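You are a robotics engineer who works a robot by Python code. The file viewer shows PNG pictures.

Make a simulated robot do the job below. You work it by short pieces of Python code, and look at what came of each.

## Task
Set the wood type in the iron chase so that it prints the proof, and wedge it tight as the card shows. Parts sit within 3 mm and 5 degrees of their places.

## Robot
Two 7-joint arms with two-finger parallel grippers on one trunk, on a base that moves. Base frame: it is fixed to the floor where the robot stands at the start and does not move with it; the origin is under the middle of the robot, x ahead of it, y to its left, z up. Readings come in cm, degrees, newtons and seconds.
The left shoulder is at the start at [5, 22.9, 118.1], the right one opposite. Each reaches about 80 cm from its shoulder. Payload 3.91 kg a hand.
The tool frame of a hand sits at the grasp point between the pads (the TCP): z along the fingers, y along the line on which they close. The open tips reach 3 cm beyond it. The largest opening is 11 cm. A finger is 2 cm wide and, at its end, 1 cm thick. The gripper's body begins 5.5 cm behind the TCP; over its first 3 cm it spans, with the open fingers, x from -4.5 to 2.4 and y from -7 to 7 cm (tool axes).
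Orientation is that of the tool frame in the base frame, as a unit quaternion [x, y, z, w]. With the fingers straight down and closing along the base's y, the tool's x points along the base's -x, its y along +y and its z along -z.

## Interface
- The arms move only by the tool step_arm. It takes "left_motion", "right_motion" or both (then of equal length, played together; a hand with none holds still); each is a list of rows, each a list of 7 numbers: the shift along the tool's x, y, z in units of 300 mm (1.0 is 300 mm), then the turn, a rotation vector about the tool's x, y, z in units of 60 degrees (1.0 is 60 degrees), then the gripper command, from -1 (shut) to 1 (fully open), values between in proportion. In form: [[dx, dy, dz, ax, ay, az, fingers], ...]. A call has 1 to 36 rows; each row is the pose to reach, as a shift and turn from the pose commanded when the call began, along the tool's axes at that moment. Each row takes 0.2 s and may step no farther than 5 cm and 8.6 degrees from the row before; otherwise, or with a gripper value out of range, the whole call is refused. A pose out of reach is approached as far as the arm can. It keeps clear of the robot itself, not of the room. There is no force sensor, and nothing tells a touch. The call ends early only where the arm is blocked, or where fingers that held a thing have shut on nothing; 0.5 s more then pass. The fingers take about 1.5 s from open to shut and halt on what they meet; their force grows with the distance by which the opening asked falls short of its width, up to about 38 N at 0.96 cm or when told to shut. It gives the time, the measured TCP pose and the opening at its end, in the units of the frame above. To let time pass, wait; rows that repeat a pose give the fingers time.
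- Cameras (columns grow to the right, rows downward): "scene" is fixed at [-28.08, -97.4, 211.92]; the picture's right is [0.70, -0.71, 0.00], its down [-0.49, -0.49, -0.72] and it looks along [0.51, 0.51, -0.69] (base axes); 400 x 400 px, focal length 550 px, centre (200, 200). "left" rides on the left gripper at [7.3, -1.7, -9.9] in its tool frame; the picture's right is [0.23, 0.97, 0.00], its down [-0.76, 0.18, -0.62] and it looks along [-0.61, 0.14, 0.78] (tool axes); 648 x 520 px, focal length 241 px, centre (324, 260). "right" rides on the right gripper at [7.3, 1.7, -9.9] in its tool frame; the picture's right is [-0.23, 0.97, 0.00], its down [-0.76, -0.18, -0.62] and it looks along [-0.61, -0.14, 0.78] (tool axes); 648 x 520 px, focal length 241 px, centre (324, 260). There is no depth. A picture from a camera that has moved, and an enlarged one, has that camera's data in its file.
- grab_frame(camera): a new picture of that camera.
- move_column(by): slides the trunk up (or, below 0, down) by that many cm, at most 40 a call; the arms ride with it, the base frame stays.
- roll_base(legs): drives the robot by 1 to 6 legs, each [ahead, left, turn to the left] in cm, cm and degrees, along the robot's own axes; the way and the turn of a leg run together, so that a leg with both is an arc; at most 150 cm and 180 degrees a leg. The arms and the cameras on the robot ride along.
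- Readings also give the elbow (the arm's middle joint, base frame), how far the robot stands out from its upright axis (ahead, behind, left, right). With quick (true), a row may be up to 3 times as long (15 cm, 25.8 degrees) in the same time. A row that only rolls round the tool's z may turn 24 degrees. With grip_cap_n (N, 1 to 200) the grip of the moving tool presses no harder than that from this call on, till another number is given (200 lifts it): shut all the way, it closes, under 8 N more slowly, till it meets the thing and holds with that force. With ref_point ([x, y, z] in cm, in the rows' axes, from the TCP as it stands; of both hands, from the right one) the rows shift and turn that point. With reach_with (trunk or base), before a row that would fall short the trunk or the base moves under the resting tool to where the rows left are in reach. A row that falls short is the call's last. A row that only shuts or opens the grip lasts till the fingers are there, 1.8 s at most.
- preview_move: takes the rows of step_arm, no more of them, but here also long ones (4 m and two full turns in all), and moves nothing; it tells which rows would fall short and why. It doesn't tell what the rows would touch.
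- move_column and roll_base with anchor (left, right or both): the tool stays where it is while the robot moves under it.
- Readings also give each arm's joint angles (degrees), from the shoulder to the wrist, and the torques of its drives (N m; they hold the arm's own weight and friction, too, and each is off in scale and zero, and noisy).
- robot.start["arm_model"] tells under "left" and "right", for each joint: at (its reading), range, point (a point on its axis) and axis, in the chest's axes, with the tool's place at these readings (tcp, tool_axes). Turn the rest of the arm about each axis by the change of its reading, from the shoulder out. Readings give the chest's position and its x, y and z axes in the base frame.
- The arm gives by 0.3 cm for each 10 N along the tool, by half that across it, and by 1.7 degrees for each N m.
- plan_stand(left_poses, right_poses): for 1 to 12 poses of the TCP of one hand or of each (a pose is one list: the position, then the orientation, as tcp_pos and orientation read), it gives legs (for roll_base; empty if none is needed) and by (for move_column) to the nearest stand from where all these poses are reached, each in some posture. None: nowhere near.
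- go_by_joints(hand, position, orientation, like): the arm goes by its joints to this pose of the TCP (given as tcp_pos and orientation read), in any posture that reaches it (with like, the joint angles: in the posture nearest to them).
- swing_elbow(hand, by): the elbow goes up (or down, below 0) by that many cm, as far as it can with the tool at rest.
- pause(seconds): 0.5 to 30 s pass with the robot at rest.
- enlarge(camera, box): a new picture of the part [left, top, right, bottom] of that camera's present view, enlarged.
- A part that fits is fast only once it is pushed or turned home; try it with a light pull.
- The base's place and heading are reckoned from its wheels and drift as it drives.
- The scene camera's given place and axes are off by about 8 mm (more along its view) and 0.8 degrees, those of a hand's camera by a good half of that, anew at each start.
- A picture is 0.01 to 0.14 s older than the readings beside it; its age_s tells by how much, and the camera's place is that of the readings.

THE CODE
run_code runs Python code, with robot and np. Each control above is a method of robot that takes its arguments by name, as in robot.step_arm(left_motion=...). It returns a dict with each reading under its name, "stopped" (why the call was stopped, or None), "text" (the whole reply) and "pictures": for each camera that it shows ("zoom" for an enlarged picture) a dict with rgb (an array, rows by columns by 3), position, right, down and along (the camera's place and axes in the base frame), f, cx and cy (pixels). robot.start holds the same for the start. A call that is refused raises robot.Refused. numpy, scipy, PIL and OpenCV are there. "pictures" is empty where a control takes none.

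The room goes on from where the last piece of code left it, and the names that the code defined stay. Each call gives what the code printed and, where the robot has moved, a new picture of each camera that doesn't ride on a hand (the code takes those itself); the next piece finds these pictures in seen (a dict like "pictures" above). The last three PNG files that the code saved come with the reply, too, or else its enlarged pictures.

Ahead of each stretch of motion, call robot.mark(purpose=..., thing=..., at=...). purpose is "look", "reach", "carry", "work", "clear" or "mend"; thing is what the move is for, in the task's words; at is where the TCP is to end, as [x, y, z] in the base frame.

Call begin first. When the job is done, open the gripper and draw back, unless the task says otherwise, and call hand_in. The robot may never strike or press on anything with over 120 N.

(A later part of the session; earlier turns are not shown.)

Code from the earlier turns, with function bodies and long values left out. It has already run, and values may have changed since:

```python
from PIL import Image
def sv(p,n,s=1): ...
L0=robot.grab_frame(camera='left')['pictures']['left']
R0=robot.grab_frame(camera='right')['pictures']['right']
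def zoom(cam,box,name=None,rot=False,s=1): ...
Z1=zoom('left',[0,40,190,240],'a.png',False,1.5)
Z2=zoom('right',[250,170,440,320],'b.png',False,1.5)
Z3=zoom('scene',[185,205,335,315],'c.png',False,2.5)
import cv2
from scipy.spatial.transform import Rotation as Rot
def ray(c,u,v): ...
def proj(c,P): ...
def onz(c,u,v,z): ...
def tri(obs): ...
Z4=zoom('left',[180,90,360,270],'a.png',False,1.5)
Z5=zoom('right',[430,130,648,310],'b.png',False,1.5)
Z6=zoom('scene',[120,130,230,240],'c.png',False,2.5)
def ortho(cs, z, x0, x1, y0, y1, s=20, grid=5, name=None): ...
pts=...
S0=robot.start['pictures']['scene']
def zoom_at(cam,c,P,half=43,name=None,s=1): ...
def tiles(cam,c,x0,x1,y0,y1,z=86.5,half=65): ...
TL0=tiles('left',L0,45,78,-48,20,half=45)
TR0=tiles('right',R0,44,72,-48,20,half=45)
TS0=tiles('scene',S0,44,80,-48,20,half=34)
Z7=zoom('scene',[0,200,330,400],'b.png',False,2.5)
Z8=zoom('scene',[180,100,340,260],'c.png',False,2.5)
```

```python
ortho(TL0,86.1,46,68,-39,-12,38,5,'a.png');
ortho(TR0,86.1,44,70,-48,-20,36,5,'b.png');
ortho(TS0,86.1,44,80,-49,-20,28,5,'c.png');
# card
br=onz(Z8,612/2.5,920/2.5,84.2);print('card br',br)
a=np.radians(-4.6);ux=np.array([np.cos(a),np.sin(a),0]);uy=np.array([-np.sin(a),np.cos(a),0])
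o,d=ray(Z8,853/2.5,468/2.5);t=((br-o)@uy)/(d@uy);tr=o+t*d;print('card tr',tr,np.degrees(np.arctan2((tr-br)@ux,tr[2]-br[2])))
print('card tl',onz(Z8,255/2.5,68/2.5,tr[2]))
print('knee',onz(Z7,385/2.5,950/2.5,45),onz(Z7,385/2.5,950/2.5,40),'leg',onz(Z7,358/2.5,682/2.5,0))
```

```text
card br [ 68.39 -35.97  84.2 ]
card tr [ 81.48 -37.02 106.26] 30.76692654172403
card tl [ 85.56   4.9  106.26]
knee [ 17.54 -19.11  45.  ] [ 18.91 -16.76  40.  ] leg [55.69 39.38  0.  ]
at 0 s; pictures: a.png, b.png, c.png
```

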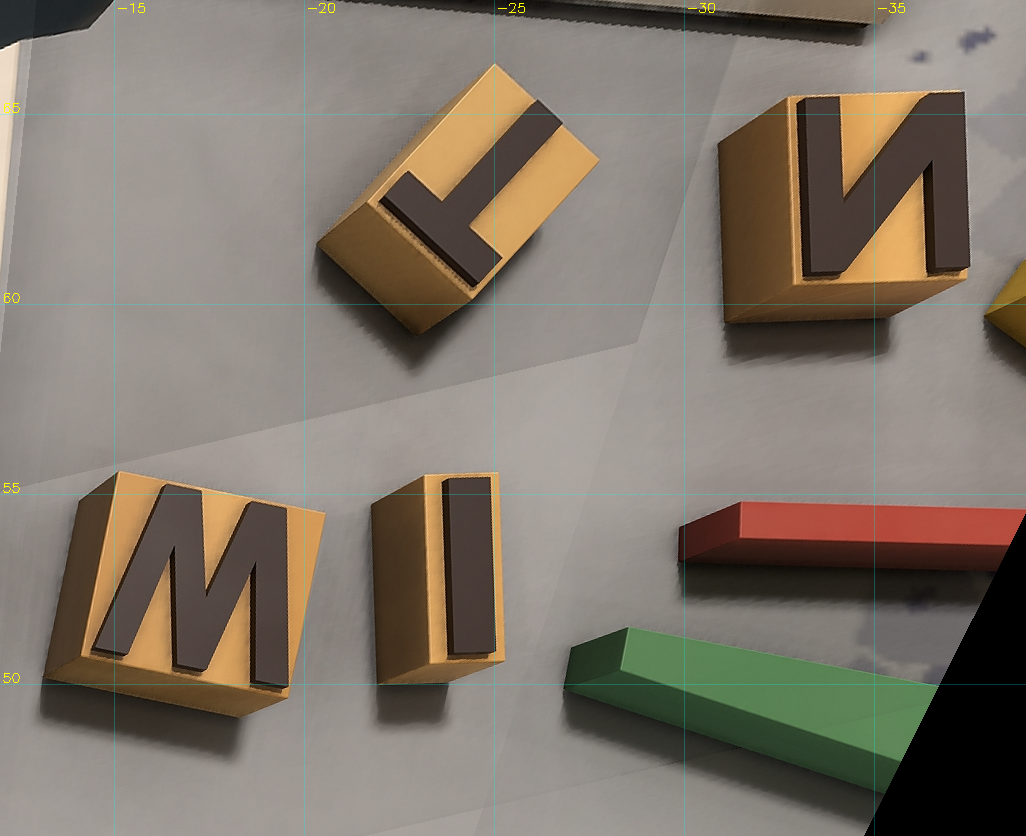

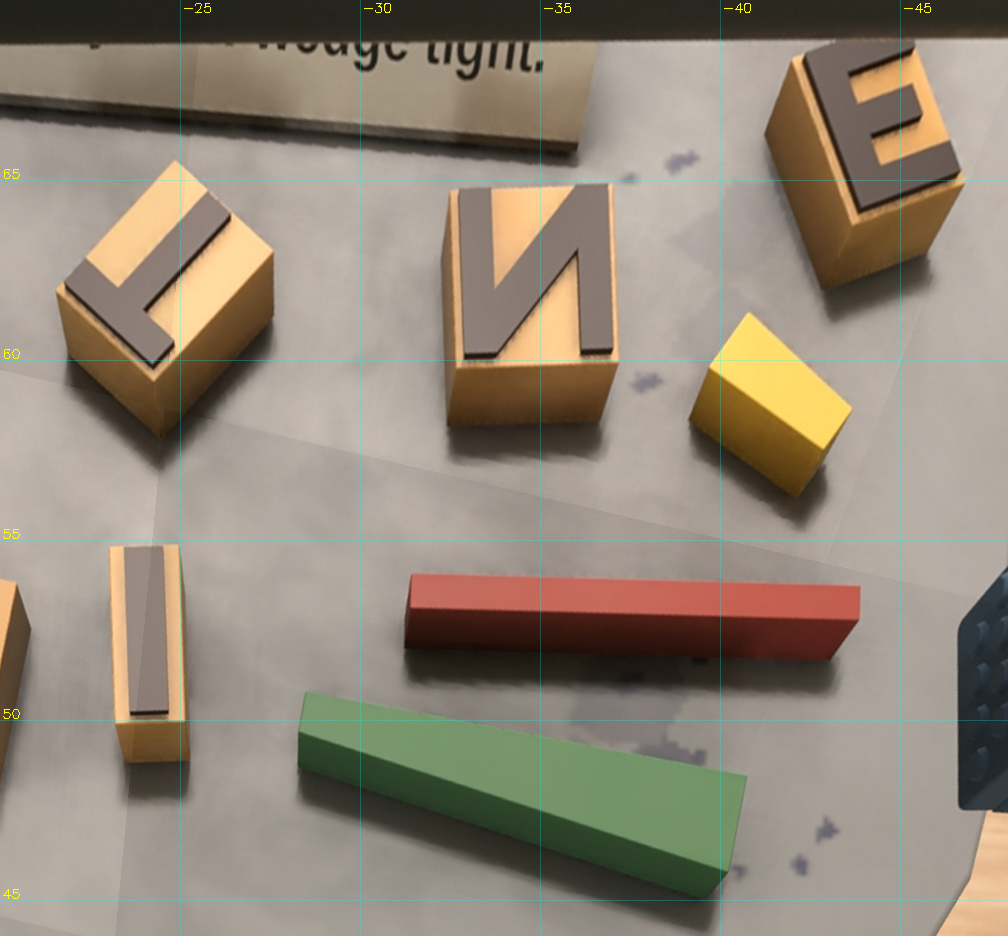

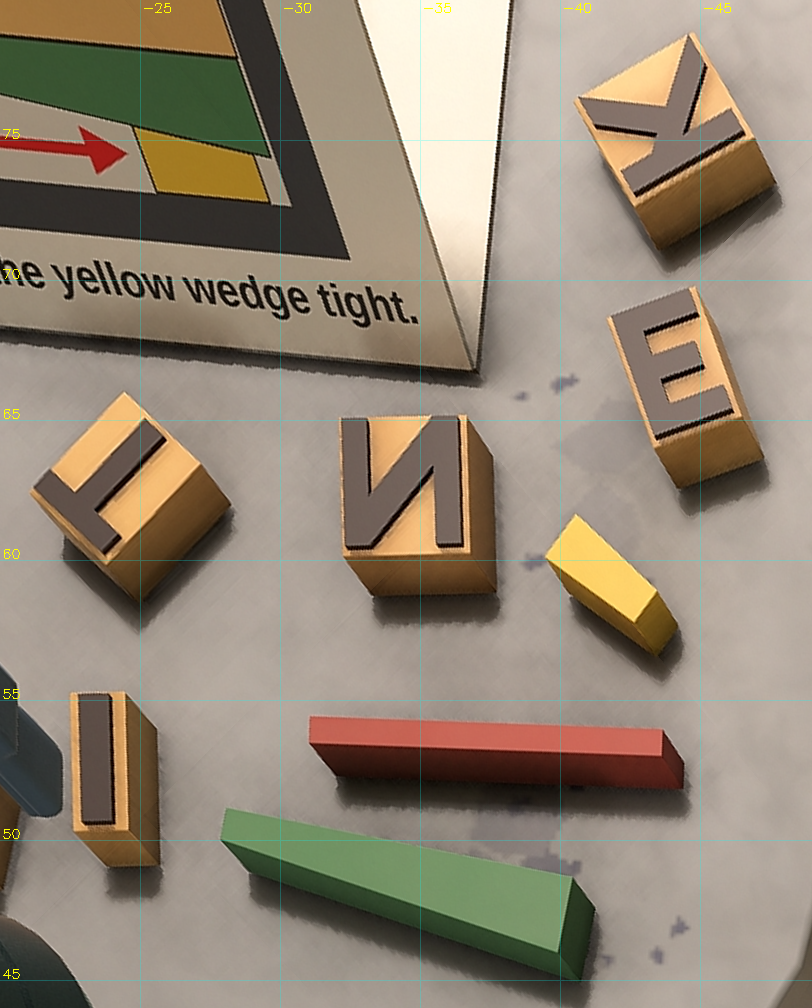

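```python
from scipy.optimize import least_squares
PR={} # name -> [value, prior mean, prior sigma]
def par(n,v,s):
    if n not in PR: PR[n]=[float(v),float(v),float(s)]
def V(): return {k:v[0] for k,v in PR.items()}
for n,v,s in [('zt',84,2),('h',2.1,.5),('hf',2.1,.5),('hy',2.1,.5),('hs',2,.5),('hc',1.2,.5),('Lt',5,.5),('wW',5.55,.5),('wE',3.3,.5),('wT',3.7,.5),('wI',1.95,.5),('wN',4.55,.5),('wK',4.4,.5),('w!',1.75,.5),('wM',5,.5),
  ('Lr',12.6,.5),('tr',.95,.3),('g0',1.13,.3),('g1',2.8,.3),('Ly',3.95,.3),('y0',1.87,.3),('y1',1.4,.3),('cw',13.1,.5),('cl',15.3,.5),('cb',1.45,.3),('ch',1.95,.3)]: par(n,v,s)
for c,(sp,sa) in {'left':(.35,.4),'right':(.35,.4),'scene':(.8,.7)}.items():
    for i in range(3): par(f'{c}.t{i}',0,sp);par(f'{c}.r{i}',0,sa)
OBJ={}
def addobj(n,kind,x,y,a,level='table'):
    OBJ[n]=(kind,level);par(n+'.x',x,3);par(n+'.y',y,3);par(n+'.a',a,20)
def rect(l,w): return np.array([[l/2,w/2],[l/2,-w/2],[-l/2,-w/2],[-l/2,w/2]])
def shape(kind,p):
    # corners: head-left, head-right, foot-right, foot-left
    if kind=='red': return rect(p['tr'],p['Lr']),p['hf']
    if kind=='green': L=p['Lr']/2;return np.array([[0,L],[0,-L],[-p['g1'],-L],[-p['g0'],L]]),p['hf']
    if kind=='yellow': L=p['Ly']/2;return np.array([[p['y0'],L],[p['y1'],-L],[0,-L],[0,L]]),p['hy']
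    if kind=='chase':
        r=rect(p['cl'],p['cw']);b=p['cb'];hh=p['ch']
        return np.vstack([r,r+np.array([[hh,b],[hh,-b],[-b,-b],[-b,b]])]),p['hc']
    return rect(p['Lt'],p['w'+kind]),p['h']
def R2(a): a=np.radians(a);return np.array([[np.cos(a),-np.sin(a)],[np.sin(a),np.cos(a)]])
def verts(n,p):
    kind,level=OBJ[n];q,h=shape(kind,p)
    xy=q@R2(p[n+'.a']).T+[p[n+'.x'],p[n+'.y']]
    z0=p['zt']+(p['hs'] if level=='stone' else 0) if level!='free' else p[n+'.z']
    return np.stack([np.c_[xy,np.full(len(q),z0+h)],np.c_[xy,np.full(len(q),z0)]]) # [top/bottom,corner,3]
VIEW={}
def addview(n,cam,c,tl,stand,sp=.07,sa=.06):
    VIEW[n]=dict(cam=cam,c=c,tiles=tl,stand=stand)
    if cam!='scene':
        for i in range(3): par(f'{n}.t{i}',0,sp);par(f'{n}.r{i}',0,sa)
def campose(n,p):
    v=VIEW[n];c=v['c'];cam=v['cam']
    R=np.array([c['right'],c['down'],c['along']]).T
    t=np.array([p[f'{cam}.t{i}']+p.get(f'{n}.t{i}',0) for i in range(3)]);r=np.array([p[f'{cam}.r{i}']+p.get(f'{n}.r{i}',0) for i in range(3)])
    o=c['position']+R@t;R=R@cv2.Rodrigues(np.radians(r))[0]
    if v['stand']==0 and 'b.x' in p:
        B=np.eye(3);B[:2,:2]=R2(p['b.a']);o=B@o+[p['b.x'],p['b.y'],0];R=B@R
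    return o,R
def fix(n,p=None,all_=True):
    o,R=campose(n,p or V());v=VIEW[n]
    return [dict(t,position=o,right=R[:,0],down=R[:,1],along=R[:,2]) for t in [v['c']]+v['tiles']]
PTS=[];EDG={}
def addpts(view,obj,frame,top={},bot={},cam=None):
    z,x1,y1,s=frame;c=cam or VIEW[view]['c']
    for lv,dd in enumerate((top,bot)):
        if isinstance(dd,list): dd={i:q for i,q in enumerate(dd) if q}
        for i,(u,v) in dd.items():
            d=np.array([x1-(v+.5)/s,y1-(u+.5)/s,z])-c['position']
            d=np.array([d@c['right'],d@c['down'],d@c['along']]);PTS.append((view,obj,lv,i,d/np.linalg.norm(d)))
def resid(p,views=None):
    cp={};vs={};out=[]
    def g(v,o):
        if v not in cp: cp[v]=campose(v,p)
        if o not in vs: vs[o]=verts(o,p)
        return cp[v],vs[o]
    for view,obj,lv,i,d in PTS:
        if views and view not in views: continue
        (o,R),X=g(view,obj);q=(X[lv,i]-o)@R;e=q-d*(q@d);out.append(e/.05)
    for (view,obj),(ia,ib,D,w) in EDG.items():
        if views and view not in views: continue
        (o,R),X=g(view,obj);Q=(X.reshape(-1,3)-o)@R;A=Q[ia];B=Q[ib];n=np.cross(A,B);n/=np.linalg.norm(n,axis=1)[:,None]
        out.append((n*D).sum(1)*np.linalg.norm((A+B)/2,axis=1)/w)
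    return np.concatenate(out)
SD={}
def solve(free=None,views=None,it=6):
    names=[k for k in PR if free is None or free(k)]
    p=V();m=np.array([PR[k][1] for k in names]);s=np.array([PR[k][2] for k in names]);x=np.array([p[k] for k in names])
    def f(x): p.update(zip(names,x));return resid(p,views)
    for k in range(it):
        r=f(x)
        if k%3==0: J=np.stack([(f(x+1e-4*e)-r)/1e-4 for e in np.eye(len(x))],1)
        w=1/(1+(r/2)**2);H=J.T@(J*w[:,None])+np.diag(1/s**2);x=x-np.linalg.solve(H,J.T@(w*r)+(x-m)/s**2)
    r=f(x);sd=np.sqrt(np.diag(np.linalg.inv(H)))
    for k,v,d in zip(names,x,sd): PR[k][0]=float(v);SD[k]=d
    print('n',len(r),'med',np.median(abs(r)).round(2),'rms',np.sqrt((r**2).mean()).round(2))
def show(f): print(', '.join('%s=%.2f(%.2f)'%(k,v[0],SD.get(k,0)) for k,v in PR.items() if f(k)))
for n,x,y,a in [('W',52.4,-17.4,168.5),('I',52.7,-24.1,1.8),('T',62.8,-24.5,137),('N',62.7,-34.9,1.8),('E',66.8,-44.2,200),('K',75.6,-43.8,-60),('!',62.9,14.3,-81),('red',53.8,-37.6,-1.7),('green',49.9,-34.5,-11),('yellow',58.9,-41.2,-36)]: addobj(n,n,x,y,a)
addobj('chase','chase',59.4,-1.9,-4.6,'stone')
addview('L0','left',L0,TL0,0);addview('R0','right',R0,TR0,0);addview('S0','scene',S0,TS0,0)
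F=(86.1,68,-12,38)
addpts('L0','W',F,[(288,698),(82,656),(119,471),(325,513)],[(241,717),(43,678),(79,501)])
addpts('L0','I',F,[(424,475),(498,472),(504,661),(430,663)],[(371,505),0,(447,682),(377,684)])
addpts('L0','T',F,[(471,298),(367,202),(495,64),(599,160)],[(416,336),(317,244)])
addpts('L0','N',F,[(789,97),0,(967,279),(794,284)],[(718,144),0,(889,317),(724,324)])
addpts('L0','red',F,[(741,502),0,0,(740,538)],[(679,527),0,0,(678,562)])
addpts('L0','green',F,[(629,627),0,0,(620,669)],[(571,648),0,0,(564,688)])
addpts('L0','chase',(87.1,72,11,40),[(278,177),0,(752,833),(230,789),(229,93),0,(803,898),(167,844)],{0:(277,213),6:(786,909)})
F=(86.1,70,-20,36)
addpts('R0','T',F,[(154,381),(57,290),(175,160),(273,251)],[(160,438),(67,354),0,(273,316)])
addpts('R0','N',F,[(451,190),(613,185),(618,361),(456,366)],[(441,260),0,(600,421),(447,426)])
addpts('R0','E',F,[(965,183),(853,224),(794,58)],[(926,253),(822,290),(764,135)])
addpts('R0','yellow',F,[(749,312),(852,408),(824,449),(709,366)],[0,0,(797,496),(689,418)])
addpts('R0','I',F,[(110,547),(179,545),(185,720),(116,722)],[0,0,(189,760),(124,762)])
addpts('R0','red',F,[(411,574),(860,587),(859,620),(410,607)],[0,0,(829,660),(404,648)])
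addpts('R0','green',F,[(306,691),(747,776),(727,873),(299,731)],[0,0,(704,899),(298,766)])
F=(86.1,80,-20,28)
addpts('S0','K',F,[(693,32),(755,139),(636,208),(574,100)],[0,(777,185),(658,252)])
addpts('S0','E',F,[(743,413),(655,446),(608,319),(694,287)],[(764,458),(678,490)])
addpts('S0','T',F,[(108,563),(31,492),(125,391),(202,463)],[(139,603),0,0,(231,505)])
addpts('S0','N',F,[(339,418),(466,414),(470,553),(343,556)],[0,0,(497,593),(371,597)])
addpts('S0','yellow',F,[(576,514),(657,589),(634,620),(545,556)])
addpts('S0','I',F,[(70,693),(124,691),(129,829),(74,830)])
addpts('S0','red',F,[(310,716),(662,729),(661,755),(309,742)])
addpts('S0','green',F,[(227,808),(572,877),(557,953),(220,839)])
def addpx(view,obj,z,sc,top={},bot={}):
    for lv,dd in enumerate((top,bot)):
        for i,(u,v) in dd.items():
            d=np.array([((u+.5)/sc-z['cx'])/z['f'],((v+.5)/sc-z['cy'])/z['f'],1]);PTS.append((view,obj,lv,i,d/np.linalg.norm(d)))
addpx('L0','!',Z4,1.5,{0:(680,607),1:(681,574),2:(786,582),3:(783,614)},{1:(684,553),2:(786,561)})
addpx('R0','!',Z5,1.5,{0:(727,472),1:(735,439),2:(891,400)},{0:(685,443),1:(695,413),2:(850,375)})
addpx('S0','!',Z6,2.5,{0:(382,417),1:(351,443),2:(251,385),3:(285,362)},{1:(351,480)})
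addpx('R0','chase',Z5,1.5,{3:(695,231),7:(768,181),2:(280,286),6:(246,250)},{6:(234,239),7:(745,171)})
addpx('S0','chase',Z6,2.5,{7:(195,632),5:(873,633)})
solve();show(lambda k:not k.startswith(('L0','R0')))
```

```text
n 453 med 0.15 rms 0.49
zt=84.22(0.35), h=2.03(0.02), hf=1.84(0.03), hy=1.85(0.04), hs=2.22(0.07), hc=0.98(0.06), Lt=4.91(0.03), wW=5.49(0.05), wE=3.29(0.04), wT=3.70(0.03), wI=1.92(0.03), wN=4.51(0.04), wK=4.40(0.06), w!=1.73(0.04), wM=5.00(0.50), Lr=12.54(0.07), tr=0.94(0.03), g0=1.13(0.04), g1=2.75(0.05), Ly=3.92(0.04), y0=1.86(0.05), y1=1.38(0.05), cw=12.90(0.08), cl=15.10(0.11), cb=1.44(0.02), ch=2.06(0.08), left.t0=-0.02(0.27), left.r0=-0.03(0.18), left.t1=-0.33(0.27), left.r1=-0.11(0.19), left.t2=0.04(0.26), left.r2=0.12(0.19), right.t0=0.16(0.25), right.r0=0.02(0.16), right.t1=0.26(0.25), right.r1=-0.13(0.17), right.t2=-0.06(0.25), right.r2=0.13(0.18), scene.t0=0.27(0.51), scene.r0=-0.13(0.13), scene.t1=-0.11(0.45), scene.r1=-0.04(0.18), scene.t2=-0.06(0.70), scene.r2=-0.30(0.18), W.x=52.20(0.27), W.y=-17.25(0.25), W.a=168.45(0.40), I.x=52.61(0.28), I.y=-24.05(0.25), I.a=1.76(0.38), T.x=62.71(0.31), T.y=-24.58(0.27), T.a=137.14(0.34), N.x=62.50(0.31), N.y=-34.86(0.28), N.a=1.76(0.33), E.x=66.80(0.34), E.y=-44.45(0.31), E.a=200.23(0.42), K.x=75.62(0.37), K.y=-44.04(0.32), K.a=-59.91(0.49), !.x=62.77(0.33), !.y=14.01(0.33), !.a=-82.71(0.44), red.x=53.72(0.29), red.y=-37.69(0.27), red.a=-1.78(0.27), green.x=49.90(0.28), green.y=-34.63(0.26), green.a=-11.09(0.31), yellow.x=59.02(0.31), yellow.y=-41.39(0.29), yellow.a=-35.78(0.67), chase.x=58.78(0.30), chase.y=-1.89(0.28), chase.a=-4.95(0.24)
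at 0 s; pictures: none, as the robot has not moved
```

```python
from scipy.ndimage import gaussian_filter1d
def iscol(kind,c):
    r,g,b=c+1.
    if kind=='red': return r>1.5*g
    if kind=='green': return g>1.08*r and g>1.12*b
    if kind=='yellow': return r>1.6*b and g>1.4*b
    if kind=='chase': return max(c)<165 and r>.8*b and r<1.35*b and r>.88*g
    return r>1.42*b and g>1.15*b and r>g
def hidden(P,o,n,p,others):
    for m in others:
        if m==n: continue
        X=verts(m,p);z1=X[0,0,2];z0=X[1,0,2]
        if OBJ[m][0] in 'WETINK!M': z1+=.2
        if z1<=P[2]+.02: continue
        zs=np.linspace(max(z0,P[2]+.02),z1,8);Q=(P+(o-P)*((zs-P[2])/(o[2]-P[2]))[:,None])[:,:2]
        def ins(poly,mg):
            e=np.roll(poly,-1,0)-poly;nn=np.c_[-e[:,1],e[:,0]];nn/=np.linalg.norm(nn,axis=1)[:,None]
            return (((Q[:,None]-poly)*nn).sum(2)<mg).all(1)
        if m=='chase':
            if (ins(X[0,4:,:2],.03)&~ins(X[0,:4,:2],-.03)).any(): return True
        elif ins(X[0,:,:2],.03).any(): return True
    return False
def edgelist(n,p,o):
    X=verts(n,p);N=X.shape[1];Xf=X.reshape(-1,3);out=[]
    for base in range(0,N,4):
        sg=-1 if (n=='chase' and base==0) else 1
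        vis=[]
        for i in range(4):
            a=base+i;b=base+(i+1)%4;e=Xf[b]-Xf[a];nn=np.array([-e[1],e[0],0]);nn*=sg/np.linalg.norm(nn)
            d=o-(Xf[a]+Xf[b])/2;cs=nn@d/np.linalg.norm(d);vis.append(cs)
            if cs<-.01 or cs>.13: out.append((a,b,-nn,cs>0))
            if cs>.13: out.append((a+N,b+N,np.array([0,0,1.]),False))
        if n!='chase':
            for i in range(4):
                if vis[i]>.2 and vis[i-1]<-.02: out.append((i,i+N,Xf[(i+1)%4]-Xf[i],False))
                if vis[i-1]>.2 and vis[i]<-.02: out.append((i,i+N,Xf[(i-1)%4]-Xf[i],False))
    return Xf,out
DBG={}
def measure(view,objs,win=.13,others=None,alias={}):
    p=V();cs=fix(view,p);o=cs[0]['position'];others=others or objs
    for n in objs:
        kind=OBJ[n][0];Xf,el=edgelist(n,p,o);ia=[];ib=[];D=[];W=[]
        for a,b,inw,both in el:
            A,B=Xf[a],Xf[b];L=np.linalg.norm(B-A);e=(B-A)/L;k=int(min(14,max(2,L/.45)));got=[]
            for t in np.linspace(.3,L-.3,k):
                P=A+e*t
                if (P-o)@cs[0]['along']<2 or hidden(P,o,n,p,others): continue
                nv=np.cross(e,P-o);nv/=np.linalg.norm(nv)
                if nv@inw>0: nv=-nv
                best=None
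                for c in cs[1:]:
                    h,w=c['rgb'].shape[:2];px=((P-o)@c['along'])/c['f'];pad=max(.07,2.2*px)
                    uv=proj(c,[P+nv*(win+pad)+e*.15,P-nv*(win+pad)-e*.15,P+nv*(win+pad)-e*.15,P-nv*(win+pad)+e*.15])
                    if uv.min()>2 and uv[:,0].max()<w-2 and uv[:,1].max()<h-2 and (best is None or c['f']>best[0]['f']): best=(c,px,pad)
                if best is None: continue
                c,px,pad=best;st=.01;ss=np.arange(-win-pad,win+pad+1e-6,st)
                G=P+ss[:,None,None]*nv+np.linspace(-.15,.15,11)[None,:,None]*e
                uv=(proj(c,G)-.5).astype(np.float32);pr=cv2.remap(c['rgb'],uv[...,0],uv[...,1],cv2.INTER_LINEAR).astype(float).mean(1)
                g=np.linalg.norm(gaussian_filter1d(pr,max(1,.6*px/st),axis=0,order=1),axis=1);ip=int(pad/st)
                cand=[j for j in range(ip,len(ss)-ip) if g[j]>=g[j-1] and g[j]>g[j+1] and np.linalg.norm(pr[j-ip]-pr[j+ip])>16 and iscol(kind,pr[j-ip]) and (not both or iscol(kind,pr[j+ip])) and g[j]>=g[max(0,j-ip):j+ip+1].max()*.999]
                if kind in 'WETINK!M' and not both and a<4 and b<4: cand=[j for j in cand if pr[j+ip,0]<1.13*pr[j+ip,2] or pr[j+ip].mean()>150]
                if not cand: continue
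                j=max(cand,key=lambda j:g[j]);s=ss[j]+st*.5*(g[j-1]-g[j+1])/(g[j-1]-2*g[j]+g[j+1])
                d=P+nv*s-o;d=np.array([d@c['right'],d@c['down'],d@c['along']]);got.append((d/np.linalg.norm(d),px))
            for d,px in got: ia.append(a);ib.append(b);D.append(d);W.append((.012+.35*px)*(2.5 if a>=len(Xf)//2 else 1)*max(1,np.sqrt(len(got)/4)))
        if D: EDG[(view,n)]=(np.array(ia),np.array(ib),np.array(D),np.array(W))
        else: EDG.pop((view,n),None)
def overlay(view,objs,z,x0,x1,y0,y1,s,name,dots=True,grid=5):
    p=V();cs=fix(view,p);im=ortho(cs,z,x0,x1,y0,y1,s,grid);o,R=campose(view,p)
    def to(d): Q=o+d*(z-o[2])/d[2];return (int(((y1-Q[1])*s-.5)*16),int(((x1-Q[0])*s-.5)*16))
    for n in objs:
        X=verts(n,p)
        for base in range(0,X.shape[1],4):
            for i in range(4): cv2.line(im,to(X[0,base+i]-o),to(X[0,base+(i+1)%4]-o),(0,255,0),1,cv2.LINE_AA,4)
        Xf,el=edgelist(n,p,o)
        for a,b,_,_ in el:
            if b>=len(Xf)//2: cv2.line(im,to(Xf[a]-o),to(Xf[b]-o),(0,160,255),1,cv2.LINE_AA,4)
        if dots and (view,n) in EDG:
            for d in EDG[(view,n)][2]: cv2.circle(im,to(R@d),24,(255,0,255),-1,cv2.LINE_AA,4)
    Image.fromarray(im).save(name)
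ALL=list(OBJ)
for k in range(2):
    for v in ('L0','R0','S0'): measure(v,[n for n in ALL if not (v=='S0' and n in('chase','W'))],.12)
    solve()
show(lambda k:not k.startswith(('L0','R0')))
overlay('L0',ALL,86.2,47,72,-28,18,24,'a.png');overlay('R0',ALL,86.2,44,70,-48,-20,36,'b.png')
```

```text
n 1741 med 0.16 rms 0.66
n 1735 med 0.17 rms 0.71
zt=84.60(0.34), h=2.03(0.01), hf=1.83(0.02), hy=1.83(0.02), hs=2.17(0.03), hc=1.05(0.02), Lt=4.89(0.03), wW=5.47(0.03), wE=3.30(0.02), wT=3.71(0.02), wI=1.93(0.01), wN=4.49(0.03), wK=4.31(0.03), w!=1.72(0.02), wM=5.00(0.50), Lr=12.48(0.06), tr=0.94(0.01), g0=1.13(0.01), g1=2.73(0.02), Ly=3.91(0.03), y0=1.88(0.02), y1=1.39(0.02), cw=12.82(0.07), cl=15.15(0.08), cb=1.42(0.01), ch=1.89(0.02), left.t0=-0.18(0.27), left.r0=-0.12(0.09), left.t1=-0.39(0.25), left.r1=-0.11(0.15), left.t2=-0.05(0.25), left.r2=0.12(0.18), right.t0=0.20(0.24), right.r0=-0.04(0.08), right.t1=0.30(0.24), right.r1=-0.08(0.15), right.t2=-0.13(0.24), right.r2=0.18(0.18), scene.t0=0.15(0.45), scene.r0=-0.13(0.07), scene.t1=-0.23(0.31), scene.r1=-0.02(0.16), scene.t2=1.00(0.69), scene.r2=-0.27(0.16), W.x=52.10(0.26), W.y=-17.23(0.25), W.a=168.31(0.27), I.x=52.50(0.26), I.y=-23.99(0.25), I.a=1.59(0.27), T.x=62.53(0.29), T.y=-24.51(0.26), T.a=137.32(0.27), N.x=62.33(0.29), N.y=-34.73(0.28), N.a=1.77(0.27), E.x=66.58(0.32), E.y=-44.24(0.30), E.a=199.94(0.30), K.x=75.35(0.35), K.y=-43.84(0.32), K.a=-59.70(0.36), !.x=62.60(0.31), !.y=13.79(0.31), !.a=-82.38(0.30), red.x=53.61(0.27), red.y=-37.53(0.27), red.a=-1.77(0.23), green.x=49.82(0.26), green.y=-34.50(0.26), green.a=-11.02(0.23), yellow.x=58.83(0.29), yellow.y=-41.18(0.28), yellow.a=-35.96(0.37), chase.x=58.68(0.28), chase.y=-2.03(0.27), chase.a=-5.08(0.22)
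at 0 s; pictures: a.png, b.png
```

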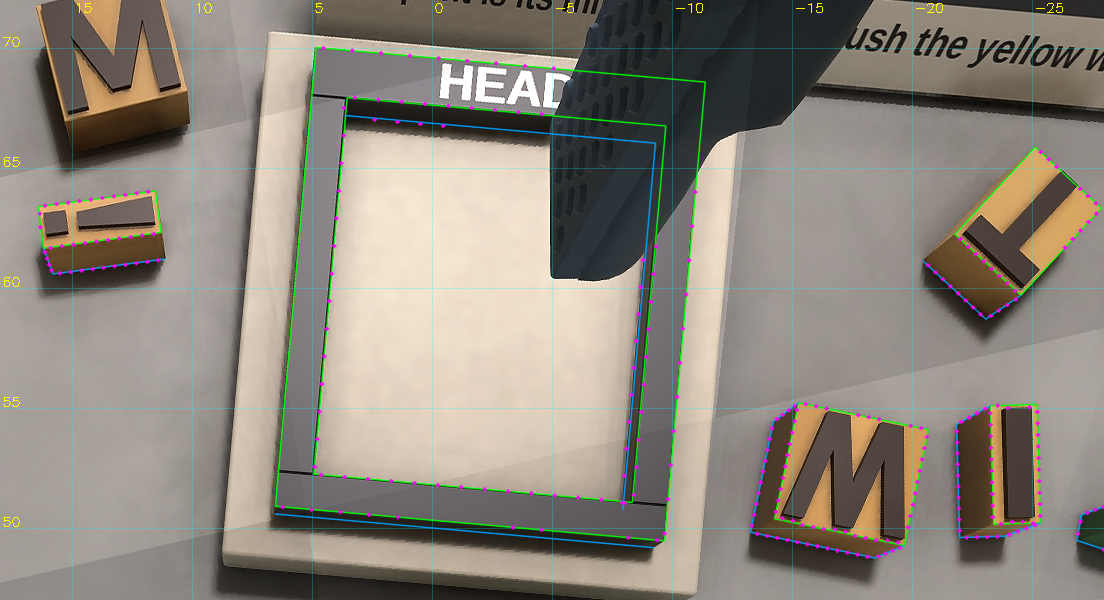

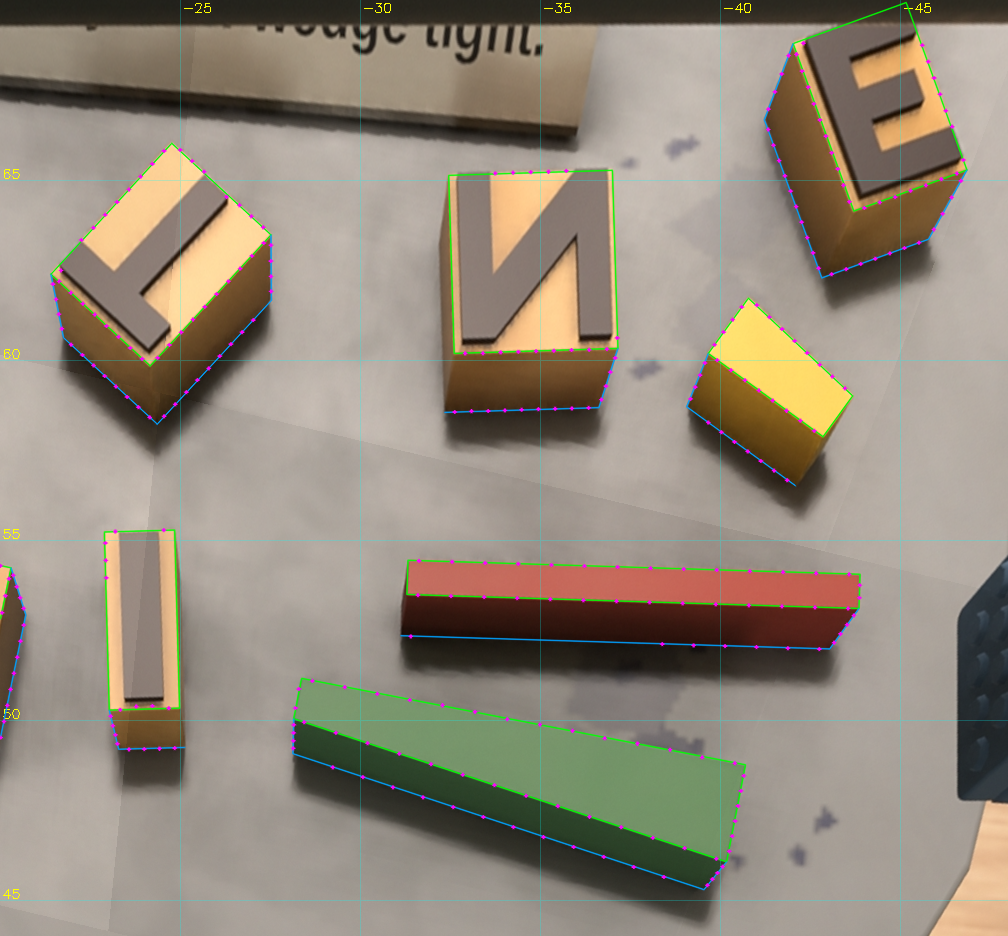

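```python
Zc=zoom('scene',[236,143,306,240])
Zc1=zoom('scene',[232,172,299,239]);Zc2=zoom('scene',[240,140,307,207])
up=(tr-br)/np.linalg.norm(tr-br);s=48
A=np.arange(0,22,1/s)[::-1];B=np.arange(0,20,1/s)[::-1]
P=br+A[:,None,None]*up+B[None,:,None]*uy
out=np.zeros(P.shape,np.uint8)
for c in (Zc,Zc2,Zc1):
    uv=(proj(c,P)-.5).astype(np.float32);im=cv2.remap(c['rgb'],uv[...,0],uv[...,1],cv2.INTER_CUBIC);m=(uv>1).all(-1)&(uv<398).all(-1);out[m]=im[m]
Image.fromarray(out).save('a.png')
def Rpsi(psi): return Rot.from_euler('z',psi,degrees=True)*Rot.from_quat([0,1,0,0])
def pose(x,y,z,psi): return [x,y,z]+list(Rpsi(psi).as_quat())
print(robot.plan_stand(right_poses=[pose(52,-17,89,-100),pose(75.4,-44,89,-150),pose(64,2,91,-95),pose(49,-34,89,-100)],left_poses=[pose(62.6,14,89,8),pose(57,4,91,85)]))
```

```text
{'stopped': None, 'text': 'legs: [[22.5, -7.5, 0.0]]\nby: 0.0', 'legs': [[22.5, -7.5, 0.0]], 'by': 0.0, 'pictures': {}}
at 0 s; pictures: scene, a.png
```

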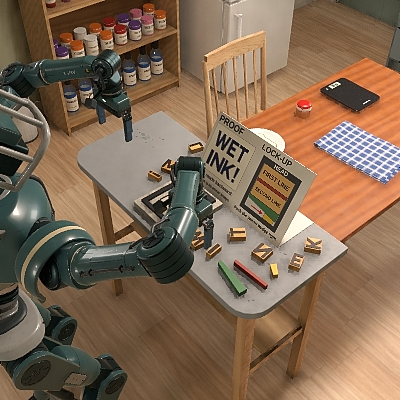

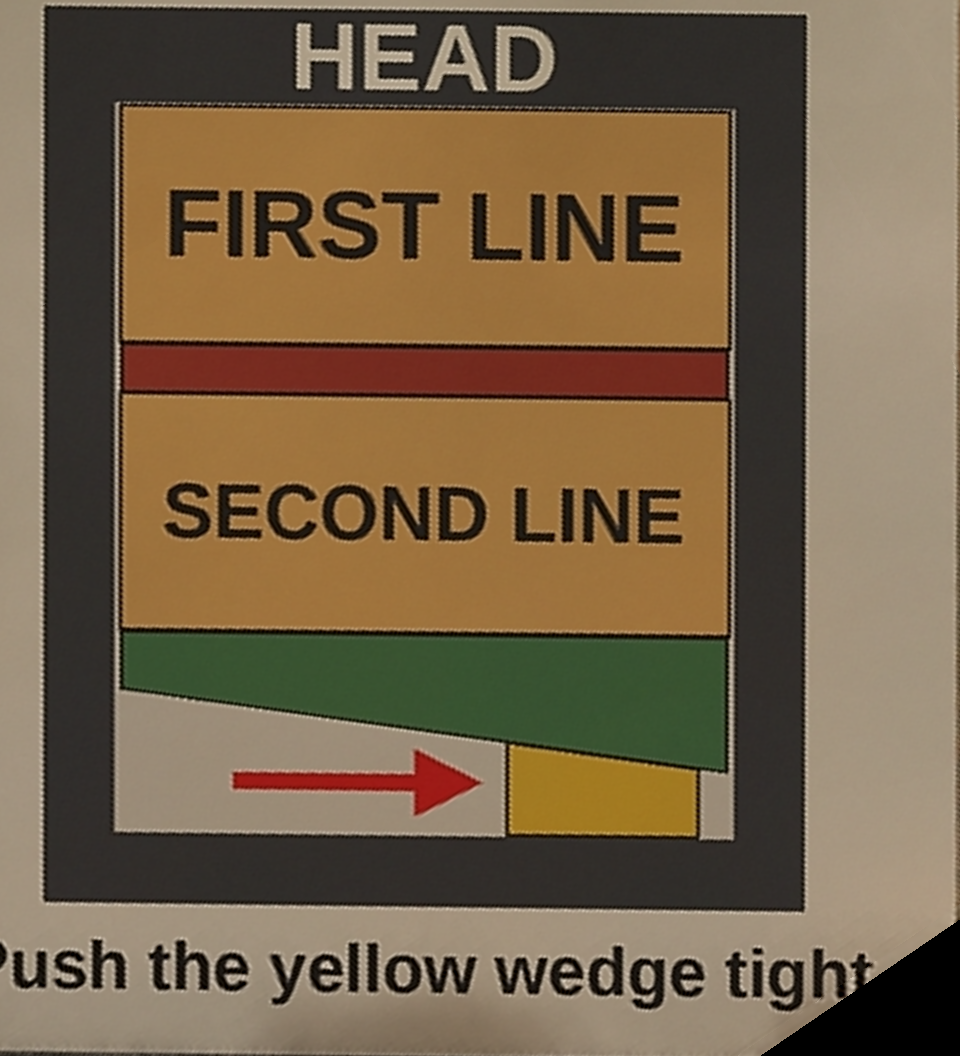

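```python
robot.mark(purpose='reach',thing='wood type W',at=[52.1,-17.2,89])
r=robot.roll_base(legs=[[20,-7,0]]);print(r['text'])
L1=robot.grab_frame(camera='left')['pictures']['left']; sv(L1,'l.png',1.5)
R1=robot.grab_frame(camera='right')['pictures']['right']; sv(R1,'r.png',1.5)
```

```text
time_s: 1.9
left_tcp_pos: [65.38, 2.75, 118.89]
left_orientation: [-0.002, 1.0, 0.0, 0.0]
left_width: 10.96
left_joint angles: [109.5, 25.1, -80.7, 86.0, -72.8, 108.2, -114.9]
left_joint torques: [14.63, -0.75, 6.86, -2.39, 0.08, 0.19, -0.07]
left_elbow: [51.75, 27.2, 128.18]
right_tcp_pos: [57.57, -36.39, 110.98]
right_orientation: [-0.002, 1.0, -0.001, 0.0]
right_width: 10.99
right_joint angles: [-23.3, 125.4, 31.5, 116.5, -59.4, 79.1, -139.7]
right_joint torques: [8.19, 5.84, 4.53, -3.76, -0.01, -0.05, 0.06]
right_elbow: [33.96, -54.4, 134.37]
trunk travel left (down, up): [-40.1, 10.2]
robot x, y, heading: [19.62, -6.77, 0.3]
stands out: [50.4, 29.5, 40.8, 55.1]
chest position: [19.74, -6.91, 118.06]
chest axes: [[1.0, 0.0033, -0.0005], [-0.0033, 1.0, 0.0002], [0.0005, -0.0002, 1.0]]
at 2 s; pictures: scene, l.png, r.png
```

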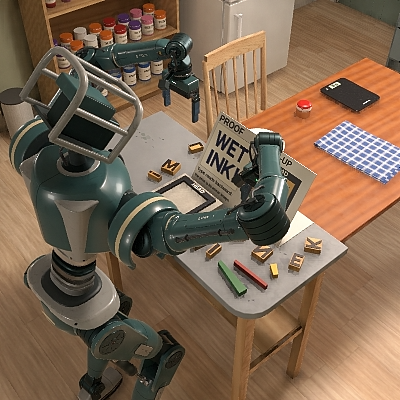

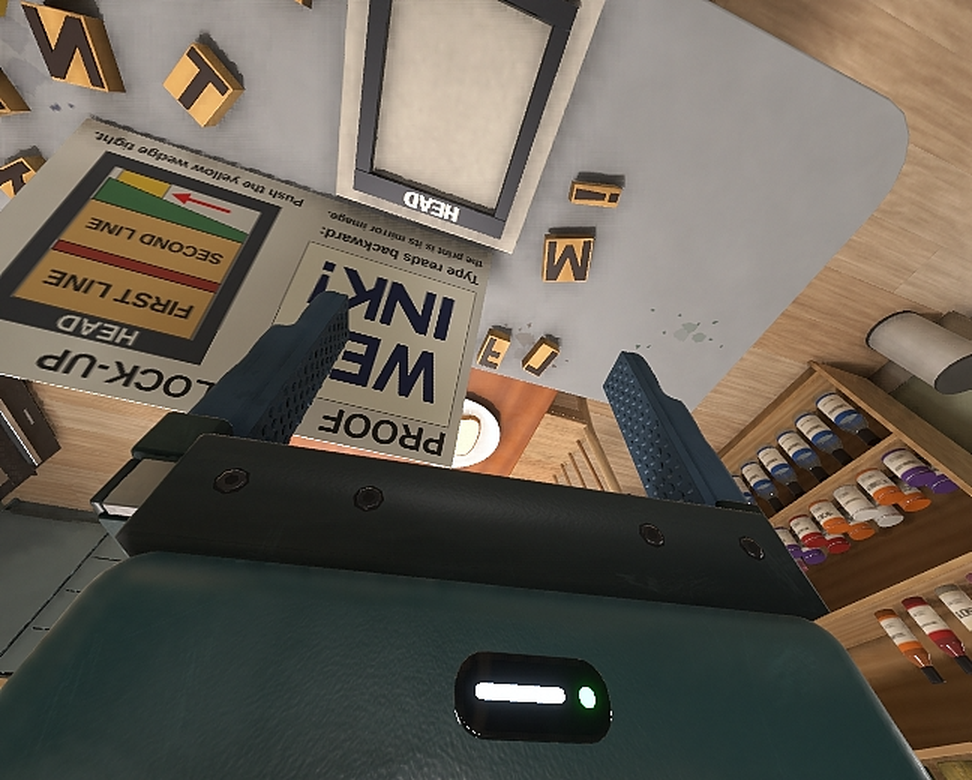

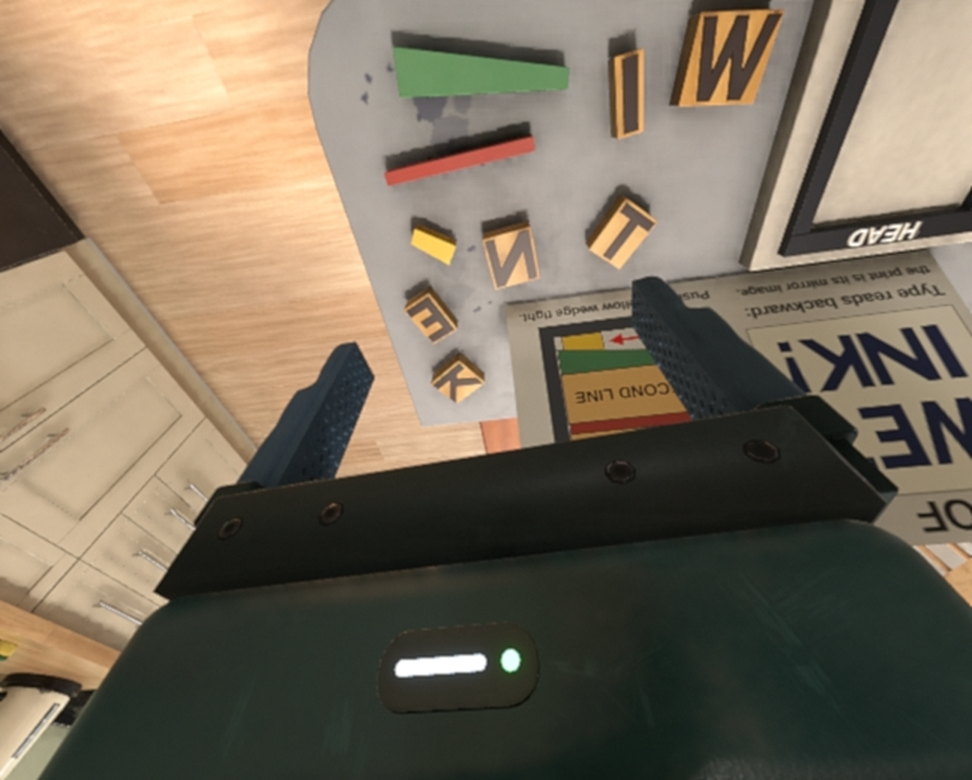

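```python
RD=r
par('b.x',0,1);par('b.y',0,1);par('b.a',0,.7)
TL1=tiles('left',L1,47,72,-42,20,half=50);TR1=tiles('right',R1,44,80,-48,6,half=50)
S1=robot.grab_frame(camera='scene')['pictures']['scene'];TS1=tiles('scene',S1,48,72,-22,18,half=34)
addview('L1','left',L1,TL1,1);addview('R1','right',R1,TR1,1);addview('S1','scene',S1,TS1,0)
for win in (.5,.3,.12):
    measure('L1',ALL,win);measure('R1',ALL,win);measure('S1',['chase','!','W'],min(win,.2));solve()
show(lambda k:True)
overlay('L1',ALL,86.2,47,72,-28,18,24,'a.png');overlay('R1',ALL,86.2,44,80,-48,0,22,'b.png')
```

```text
n 2489 med 0.21 rms 1.85
n 2526 med 0.21 rms 1.33
n 2499 med 0.19 rms 0.76
zt=84.80(0.34), h=2.01(0.01), hf=1.83(0.01), hy=1.83(0.01), hs=2.14(0.02), hc=1.05(0.02), Lt=4.86(0.03), wW=5.45(0.03), wE=3.29(0.02), wT=3.68(0.02), wI=1.93(0.01), wN=4.47(0.02), wK=4.28(0.03), w!=1.72(0.01), wM=5.00(0.50), Lr=12.41(0.06), tr=0.94(0.01), g0=1.13(0.01), g1=2.71(0.02), Ly=3.90(0.02), y0=1.88(0.02), y1=1.38(0.02), cw=12.74(0.07), cl=15.05(0.08), cb=1.42(0.01), ch=1.86(0.01), left.t0=-0.27(0.26), left.r0=0.02(0.07), left.t1=-0.42(0.25), left.r1=-0.14(0.14), left.t2=-0.19(0.25), left.r2=0.12(0.18), right.t0=0.24(0.24), right.r0=0.03(0.06), right.t1=0.29(0.24), right.r1=-0.13(0.14), right.t2=-0.15(0.24), right.r2=0.20(0.17), scene.t0=0.13(0.45), scene.r0=-0.15(0.05), scene.t1=-0.21(0.28), scene.r1=-0.06(0.16), scene.t2=1.76(0.69), scene.r2=-0.25(0.15), W.x=52.28(0.24), W.y=-17.35(0.24), W.a=168.34(0.25), I.x=52.70(0.24), I.y=-24.08(0.23), I.a=1.72(0.26), T.x=62.66(0.25), T.y=-24.58(0.24), T.a=137.40(0.25), N.x=62.48(0.25), N.y=-34.73(0.25), N.a=1.98(0.25), E.x=66.72(0.26), E.y=-44.18(0.26), E.a=200.04(0.28), K.x=75.43(0.28), K.y=-43.76(0.27), K.a=-59.52(0.29), !.x=62.65(0.29), !.y=13.50(0.31), !.a=-82.40(0.27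), red.x=53.82(0.24), red.y=-37.54(0.24), red.a=-1.66(0.23), green.x=50.05(0.24), green.y=-34.53(0.24), green.a=-10.91(0.24), yellow.x=59.00(0.25), yellow.y=-41.16(0.25), yellow.a=-35.80(0.33), chase.x=58.82(0.26), chase.y=-2.21(0.26), chase.a=-4.96(0.22), L0.t0=-0.00(0.06), L0.r0=0.00(0.05), L0.t1=-0.05(0.06), L0.r1=-0.02(0.05), L0.t2=0.12(0.06), L0.r2=0.01(0.05), R0.t0=-0.02(0.06), R0.r0=0.02(0.05), R0.t1=0.00(0.06), R0.r1=0.03(0.05), R0.t2=-0.06(0.06), R0.r2=-0.02(0.05), b.x=0.38(0.13), b.y=-0.20(0.12), b.a=0.11(0.06), L1.t0=-0.01(0.06), L1.r0=0.00(0.05), L1.t1=0.04(0.06), L1.r1=0.02(0.05), L1.t2=-0.12(0.06), L1.r2=-0.01(0.05), R1.t0=0.03(0.06), R1.r0=-0.02(0.05), R1.t1=0.01(0.06), R1.r1=-0.03(0.05), R1.t2=0.05(0.06), R1.r2=0.03(0.05)
at 2 s; pictures: a.png, b.png
```

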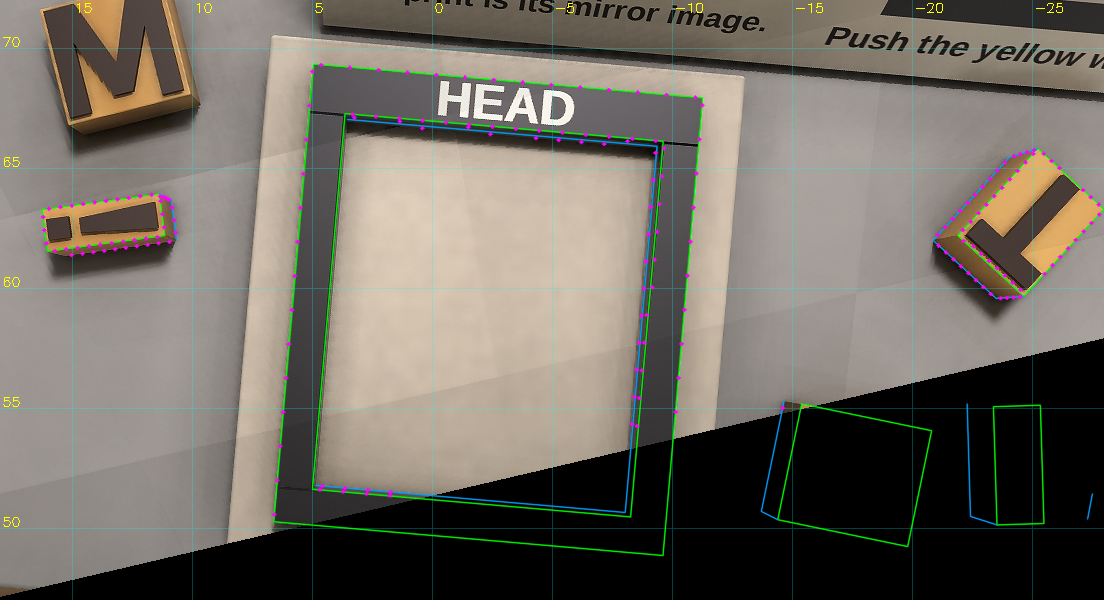

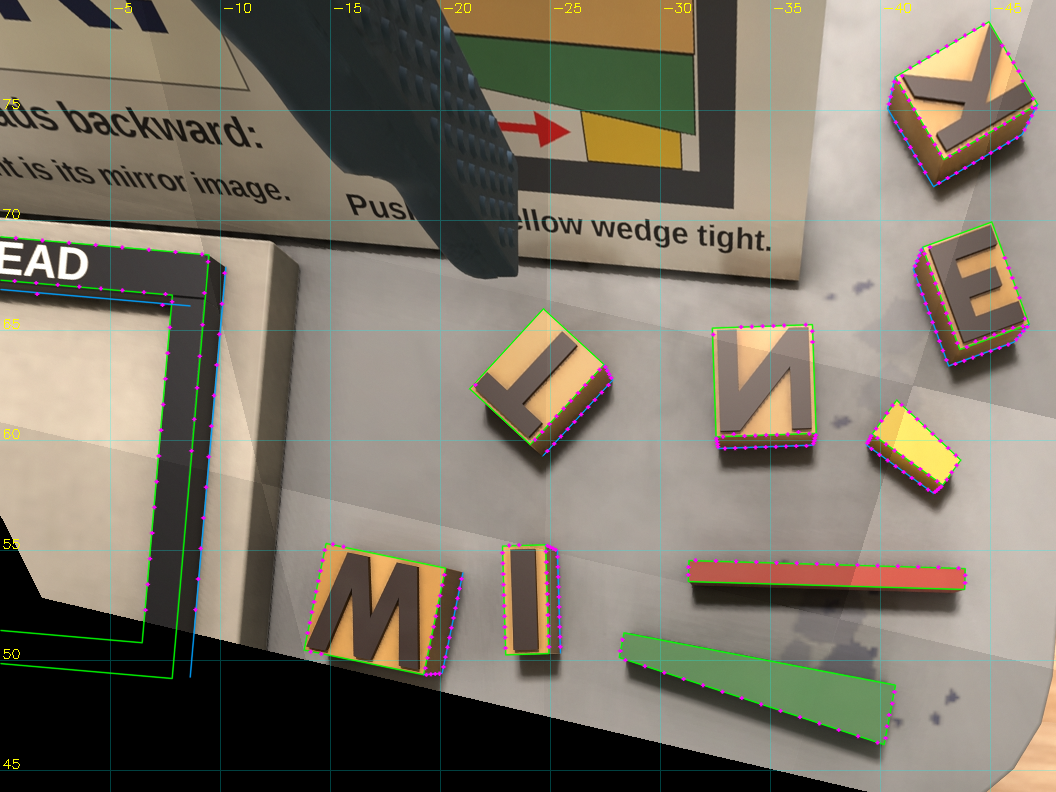

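```python
def resid(p,views=None):
    cp={};vs={};out=[]
    def g(v,o):
        if v not in cp: cp[v]=campose(v,p)
        if o not in vs: vs[o]=verts(o,p)
        return cp[v],vs[o]
    for view,obj,lv,i,d in PTS:
        if views and view not in views: continue
        (o,R),X=g(view,obj);q=(X[lv,i]-o)@R;L=DIST.setdefault((view,obj),np.linalg.norm(q));q/=np.linalg.norm(q);out.append((q-d*(q@d))*L/.05)
    for (view,obj),(ia,ib,D,w) in EDG.items():
        if views and view not in views: continue
        (o,R),X=g(view,obj);Q=(X.reshape(-1,3)-o)@R;A=Q[ia];B=Q[ib];n=np.cross(A,B);n/=np.linalg.norm(n,axis=1)[:,None]
        L=DIST.setdefault((view,obj),np.linalg.norm(((A+B)/2).mean(0)))
        out.append((n*D).sum(1)*L/w)
    return np.concatenate(out)
DIST={}
solve();show(lambda k:k[:2] not in('L0','R0','L1','R1'))
# commanded state: x,y,z,psi,tilt about tool y,tilt about tool x,opening
CMD={'left':np.array([65.44,2.73,118.96,.22,0,0,11.]),'right':np.array([57.57,-36.4,111.0,.22,0,0,11.])}
def Rk(k): return Rpsi(k[3])*Rot.from_euler('y',k[4],degrees=True)*Rot.from_euler('x',k[5],degrees=True)
def path(hand,keys):
    cur=CMD[hand].copy();out=[]
    for kf in keys:
        nx=cur.copy()
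        if 'p' in kf: nx[:len(kf['p'])]=kf['p']
        if 'd' in kf: nx[:3]+=kf['d']
        for j,nm in ((2,'z'),(3,'psi'),(4,'ty'),(5,'tx'),(6,'w')):
            if nm in kf: nx[j]=kf[nm]
        n=max(kf.get('n',1),int(np.ceil(np.linalg.norm(nx[:3]-cur[:3])/kf.get('v',3.5))),int(np.ceil(np.linalg.norm(nx[3:6]-cur[3:6])/8.3)))
        for i in range(1,n+1):
            q=cur+(nx-cur)*i/n;q[2]+=kf.get('arc',0)*np.sin(np.pi*i/n);out.append(q)
        cur=nx
    return out
def rows(hand,ps):
    c=CMD[hand];R0_=Rk(c)
    return [[float(x) for x in list(R0_.inv().apply(q[:3]-c[:3])/30)+list(np.degrees((R0_.inv()*Rk(q)).as_rotvec())/60)+[np.clip(2*q[6]/11-1,-1,1)]] for q in ps]
LOG=[]
def go(right=None,left=None,preview=False,**kw):
    global RD
    P={h:path(h,k) for h,k in (('right',right),('left',left)) if k}
    n=max(map(len,P.values()))
    for h in P: P[h]+= [P[h][-1]]*(n-len(P[h]))
    if preview: print(n,robot.preview_move(**{h+'_motion':rows(h,P[h][:36]) for h in P})['text']);return
    for i in range(0,n,36):
        RD=robot.step_arm(**{h+'_motion':rows(h,P[h][i:i+36]) for h in P},**kw)
        for h in P: CMD[h]=P[h][i:i+36][-1].copy()
        if RD['stopped']: print(RD['text']);raise RuntimeError('stopped')
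    for h in P:
        e=np.array(RD[h+'_tcp_pos'])-CMD[h][:3];er=np.degrees((Rot.from_quat(RD[h+'_orientation'])*Rk(CMD[h]).inv()).as_rotvec())
        LOG.append((h,CMD[h].copy(),RD))
        print(h,'t',RD['time_s'],'cmd',CMD[h],'err',e,er,'w',RD[h+'_width'],'\n  q',RD[h+'_joint angles'],'tq',RD[h+'_joint torques'],'chest z',RD['chest position'][2])
def look(n,cam,box,half=55,z=86.5,**kw):
    c=robot.grab_frame(camera=cam)['pictures'][cam];addview(n,cam,c,tiles(cam,c,*box,z=z,half=half),0 if cam=='scene' else 1,**kw);return c
p=V()
robot.mark(purpose='reach',thing='wood type W',at=[p['W.x'],p['W.y'],88.7])
kr=[dict(p=[p['W.x'],p['W.y'],94],psi=p['W.a']-270,w=7,arc=2)];kl=[dict(p=[55,21,112],psi=7.6,w=7,n=9)]
go(kr,kl,preview=True)
go(kr,kl)
print(RD['text'])
c=look('R2','right',(44,72,-48,-8),half=70);sv(c,'r.png',1.5)
c=look('L2','left',(48,72,-12,18),half=50);sv(c,'l.png',1.5)
```

```text
n 2499 med 0.19 rms 0.76
zt=84.07(0.34), h=2.05(0.01), hf=1.86(0.01), hy=1.86(0.02), hs=2.18(0.02), hc=1.07(0.02), Lt=4.93(0.03), wW=5.53(0.03), wE=3.34(0.02), wT=3.74(0.02), wI=1.96(0.01), wN=4.54(0.02), wK=4.34(0.03), w!=1.75(0.01), wM=5.00(0.50), Lr=12.60(0.07), tr=0.96(0.01), g0=1.15(0.01), g1=2.76(0.02), Ly=3.96(0.02), y0=1.91(0.02), y1=1.40(0.02), cw=12.94(0.07), cl=15.28(0.08), cb=1.44(0.01), ch=1.89(0.01), left.t0=0.07(0.26), left.r0=0.03(0.07), left.t1=-0.27(0.25), left.r1=-0.14(0.14), left.t2=-0.02(0.25), left.r2=0.13(0.17), right.t0=0.10(0.24), right.r0=0.03(0.06), right.t1=0.22(0.24), right.r1=-0.13(0.14), right.t2=0.01(0.24), right.r2=0.20(0.17), scene.t0=0.38(0.45), scene.r0=-0.15(0.05), scene.t1=-0.05(0.28), scene.r1=-0.06(0.16), scene.t2=-0.15(0.69), scene.r2=-0.25(0.15), W.x=52.32(0.24), W.y=-17.24(0.24), W.a=168.34(0.25), I.x=52.74(0.24), I.y=-24.07(0.23), I.a=1.72(0.26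), T.x=62.86(0.25), T.y=-24.58(0.24), T.a=137.40(0.25), N.x=62.67(0.25), N.y=-34.89(0.25), N.a=1.98(0.25), E.x=66.98(0.27), E.y=-44.48(0.26), E.a=200.04(0.28), K.x=75.82(0.28), K.y=-44.06(0.27), K.a=-59.54(0.29), !.x=62.85(0.29), !.y=14.09(0.31), !.a=-82.40(0.27), red.x=53.88(0.24), red.y=-37.74(0.24), red.a=-1.66(0.23), green.x=50.05(0.24), green.y=-34.69(0.24), green.a=-10.91(0.24), yellow.x=59.14(0.25), yellow.y=-41.42(0.25), yellow.a=-35.80(0.33), chase.x=58.96(0.26), chase.y=-1.86(0.27), chase.a=-4.97(0.22), b.x=0.07(0.13), b.y=-0.10(0.12), b.a=0.11(0.06)
13 right hand would fall short: row 13 (row 13: joint 1, 2 at its end (1 is at the shoulder); short by 1.8 cm and 6.0 degrees; another posture of the arm reaches the last pose; with reach_with the robot looks for a place from which the rows are in reach)
right t 4.8 cmd [  52.32  -17.24   94.   -101.66    0.      0.      7.  ] err [ 0.43 -1.39  1.02] [0.   0.   5.75] w 7.01 
  q [-66.6, 146.8, 56.9, 128.1, -85.8, 62.8, 4.2] tq [11.03, 0.37, 4.36, -1.62, -0.08, -0.08, 0.03] chest z 118.07
left t 4.8 cmd [ 55.   21.  112.    7.6   0.    0.    7. ] err [ 0.1  -0.09 -0.07] [ 0.02 -0.23  0.2 ] w 7.0 
  q [112.5, 67.5, -89.3, 121.5, -71.3, 103.4, -116.1] tq [9.79, -3.57, 6.7, -2.54, 0.08, 0.16, 0.01] chest z 118.07
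time_s: 4.8
left_tcp_pos: [55.1, 20.91, 111.93]
left_orientation: [-0.068, 0.998, 0.0, 0.002]
left_width: 7.0
left_joint angles: [112.5, 67.5, -89.3, 121.5, -71.3, 103.4, -116.1]
left_joint torques: [9.79, -3.57, 6.7, -2.54, 0.08, 0.16, 0.01]
left_elbow: [37.36, 44.25, 123.2]
right_tcp_pos: [52.75, -18.63, 95.02]
right_orientation: [0.743, 0.67, 0.0, 0.0]
right_width: 7.01
right_joint angles: [-66.6, 146.8, 56.9, 128.1, -85.8, 62.8, 4.2]
right_joint torques: [11.03, 0.37, 4.36, -1.62, -0.08, -0.08, 0.03]
right_elbow: [50.06, -45.17, 127.66]
right hand out of reach, approached as far as the arm can: row 13 (row 13: joint 1, 2 at its end (1 is at the shoulder); short by 1.9 cm and 6.0 degrees)
left joints allow a turn about the tool's z of: [50.0, -290.0]
right joints allow a turn about the tool's z of: [160.0, -170.0]
trunk travel left (down, up): [-40.1, 10.2]
robot x, y, heading: [19.67, -6.79, 0.3]
stands out: [40.1, 29.5, 57.0, 45.4]
chest position: [19.74, -6.9, 118.07]
chest axes: [[1.0, 0.0033, 0.0], [-0.0033, 1.0, -0.0001], [0.0, 0.0001, 1.0]]
at 5 s; pictures: scene, r.png, l.png
```

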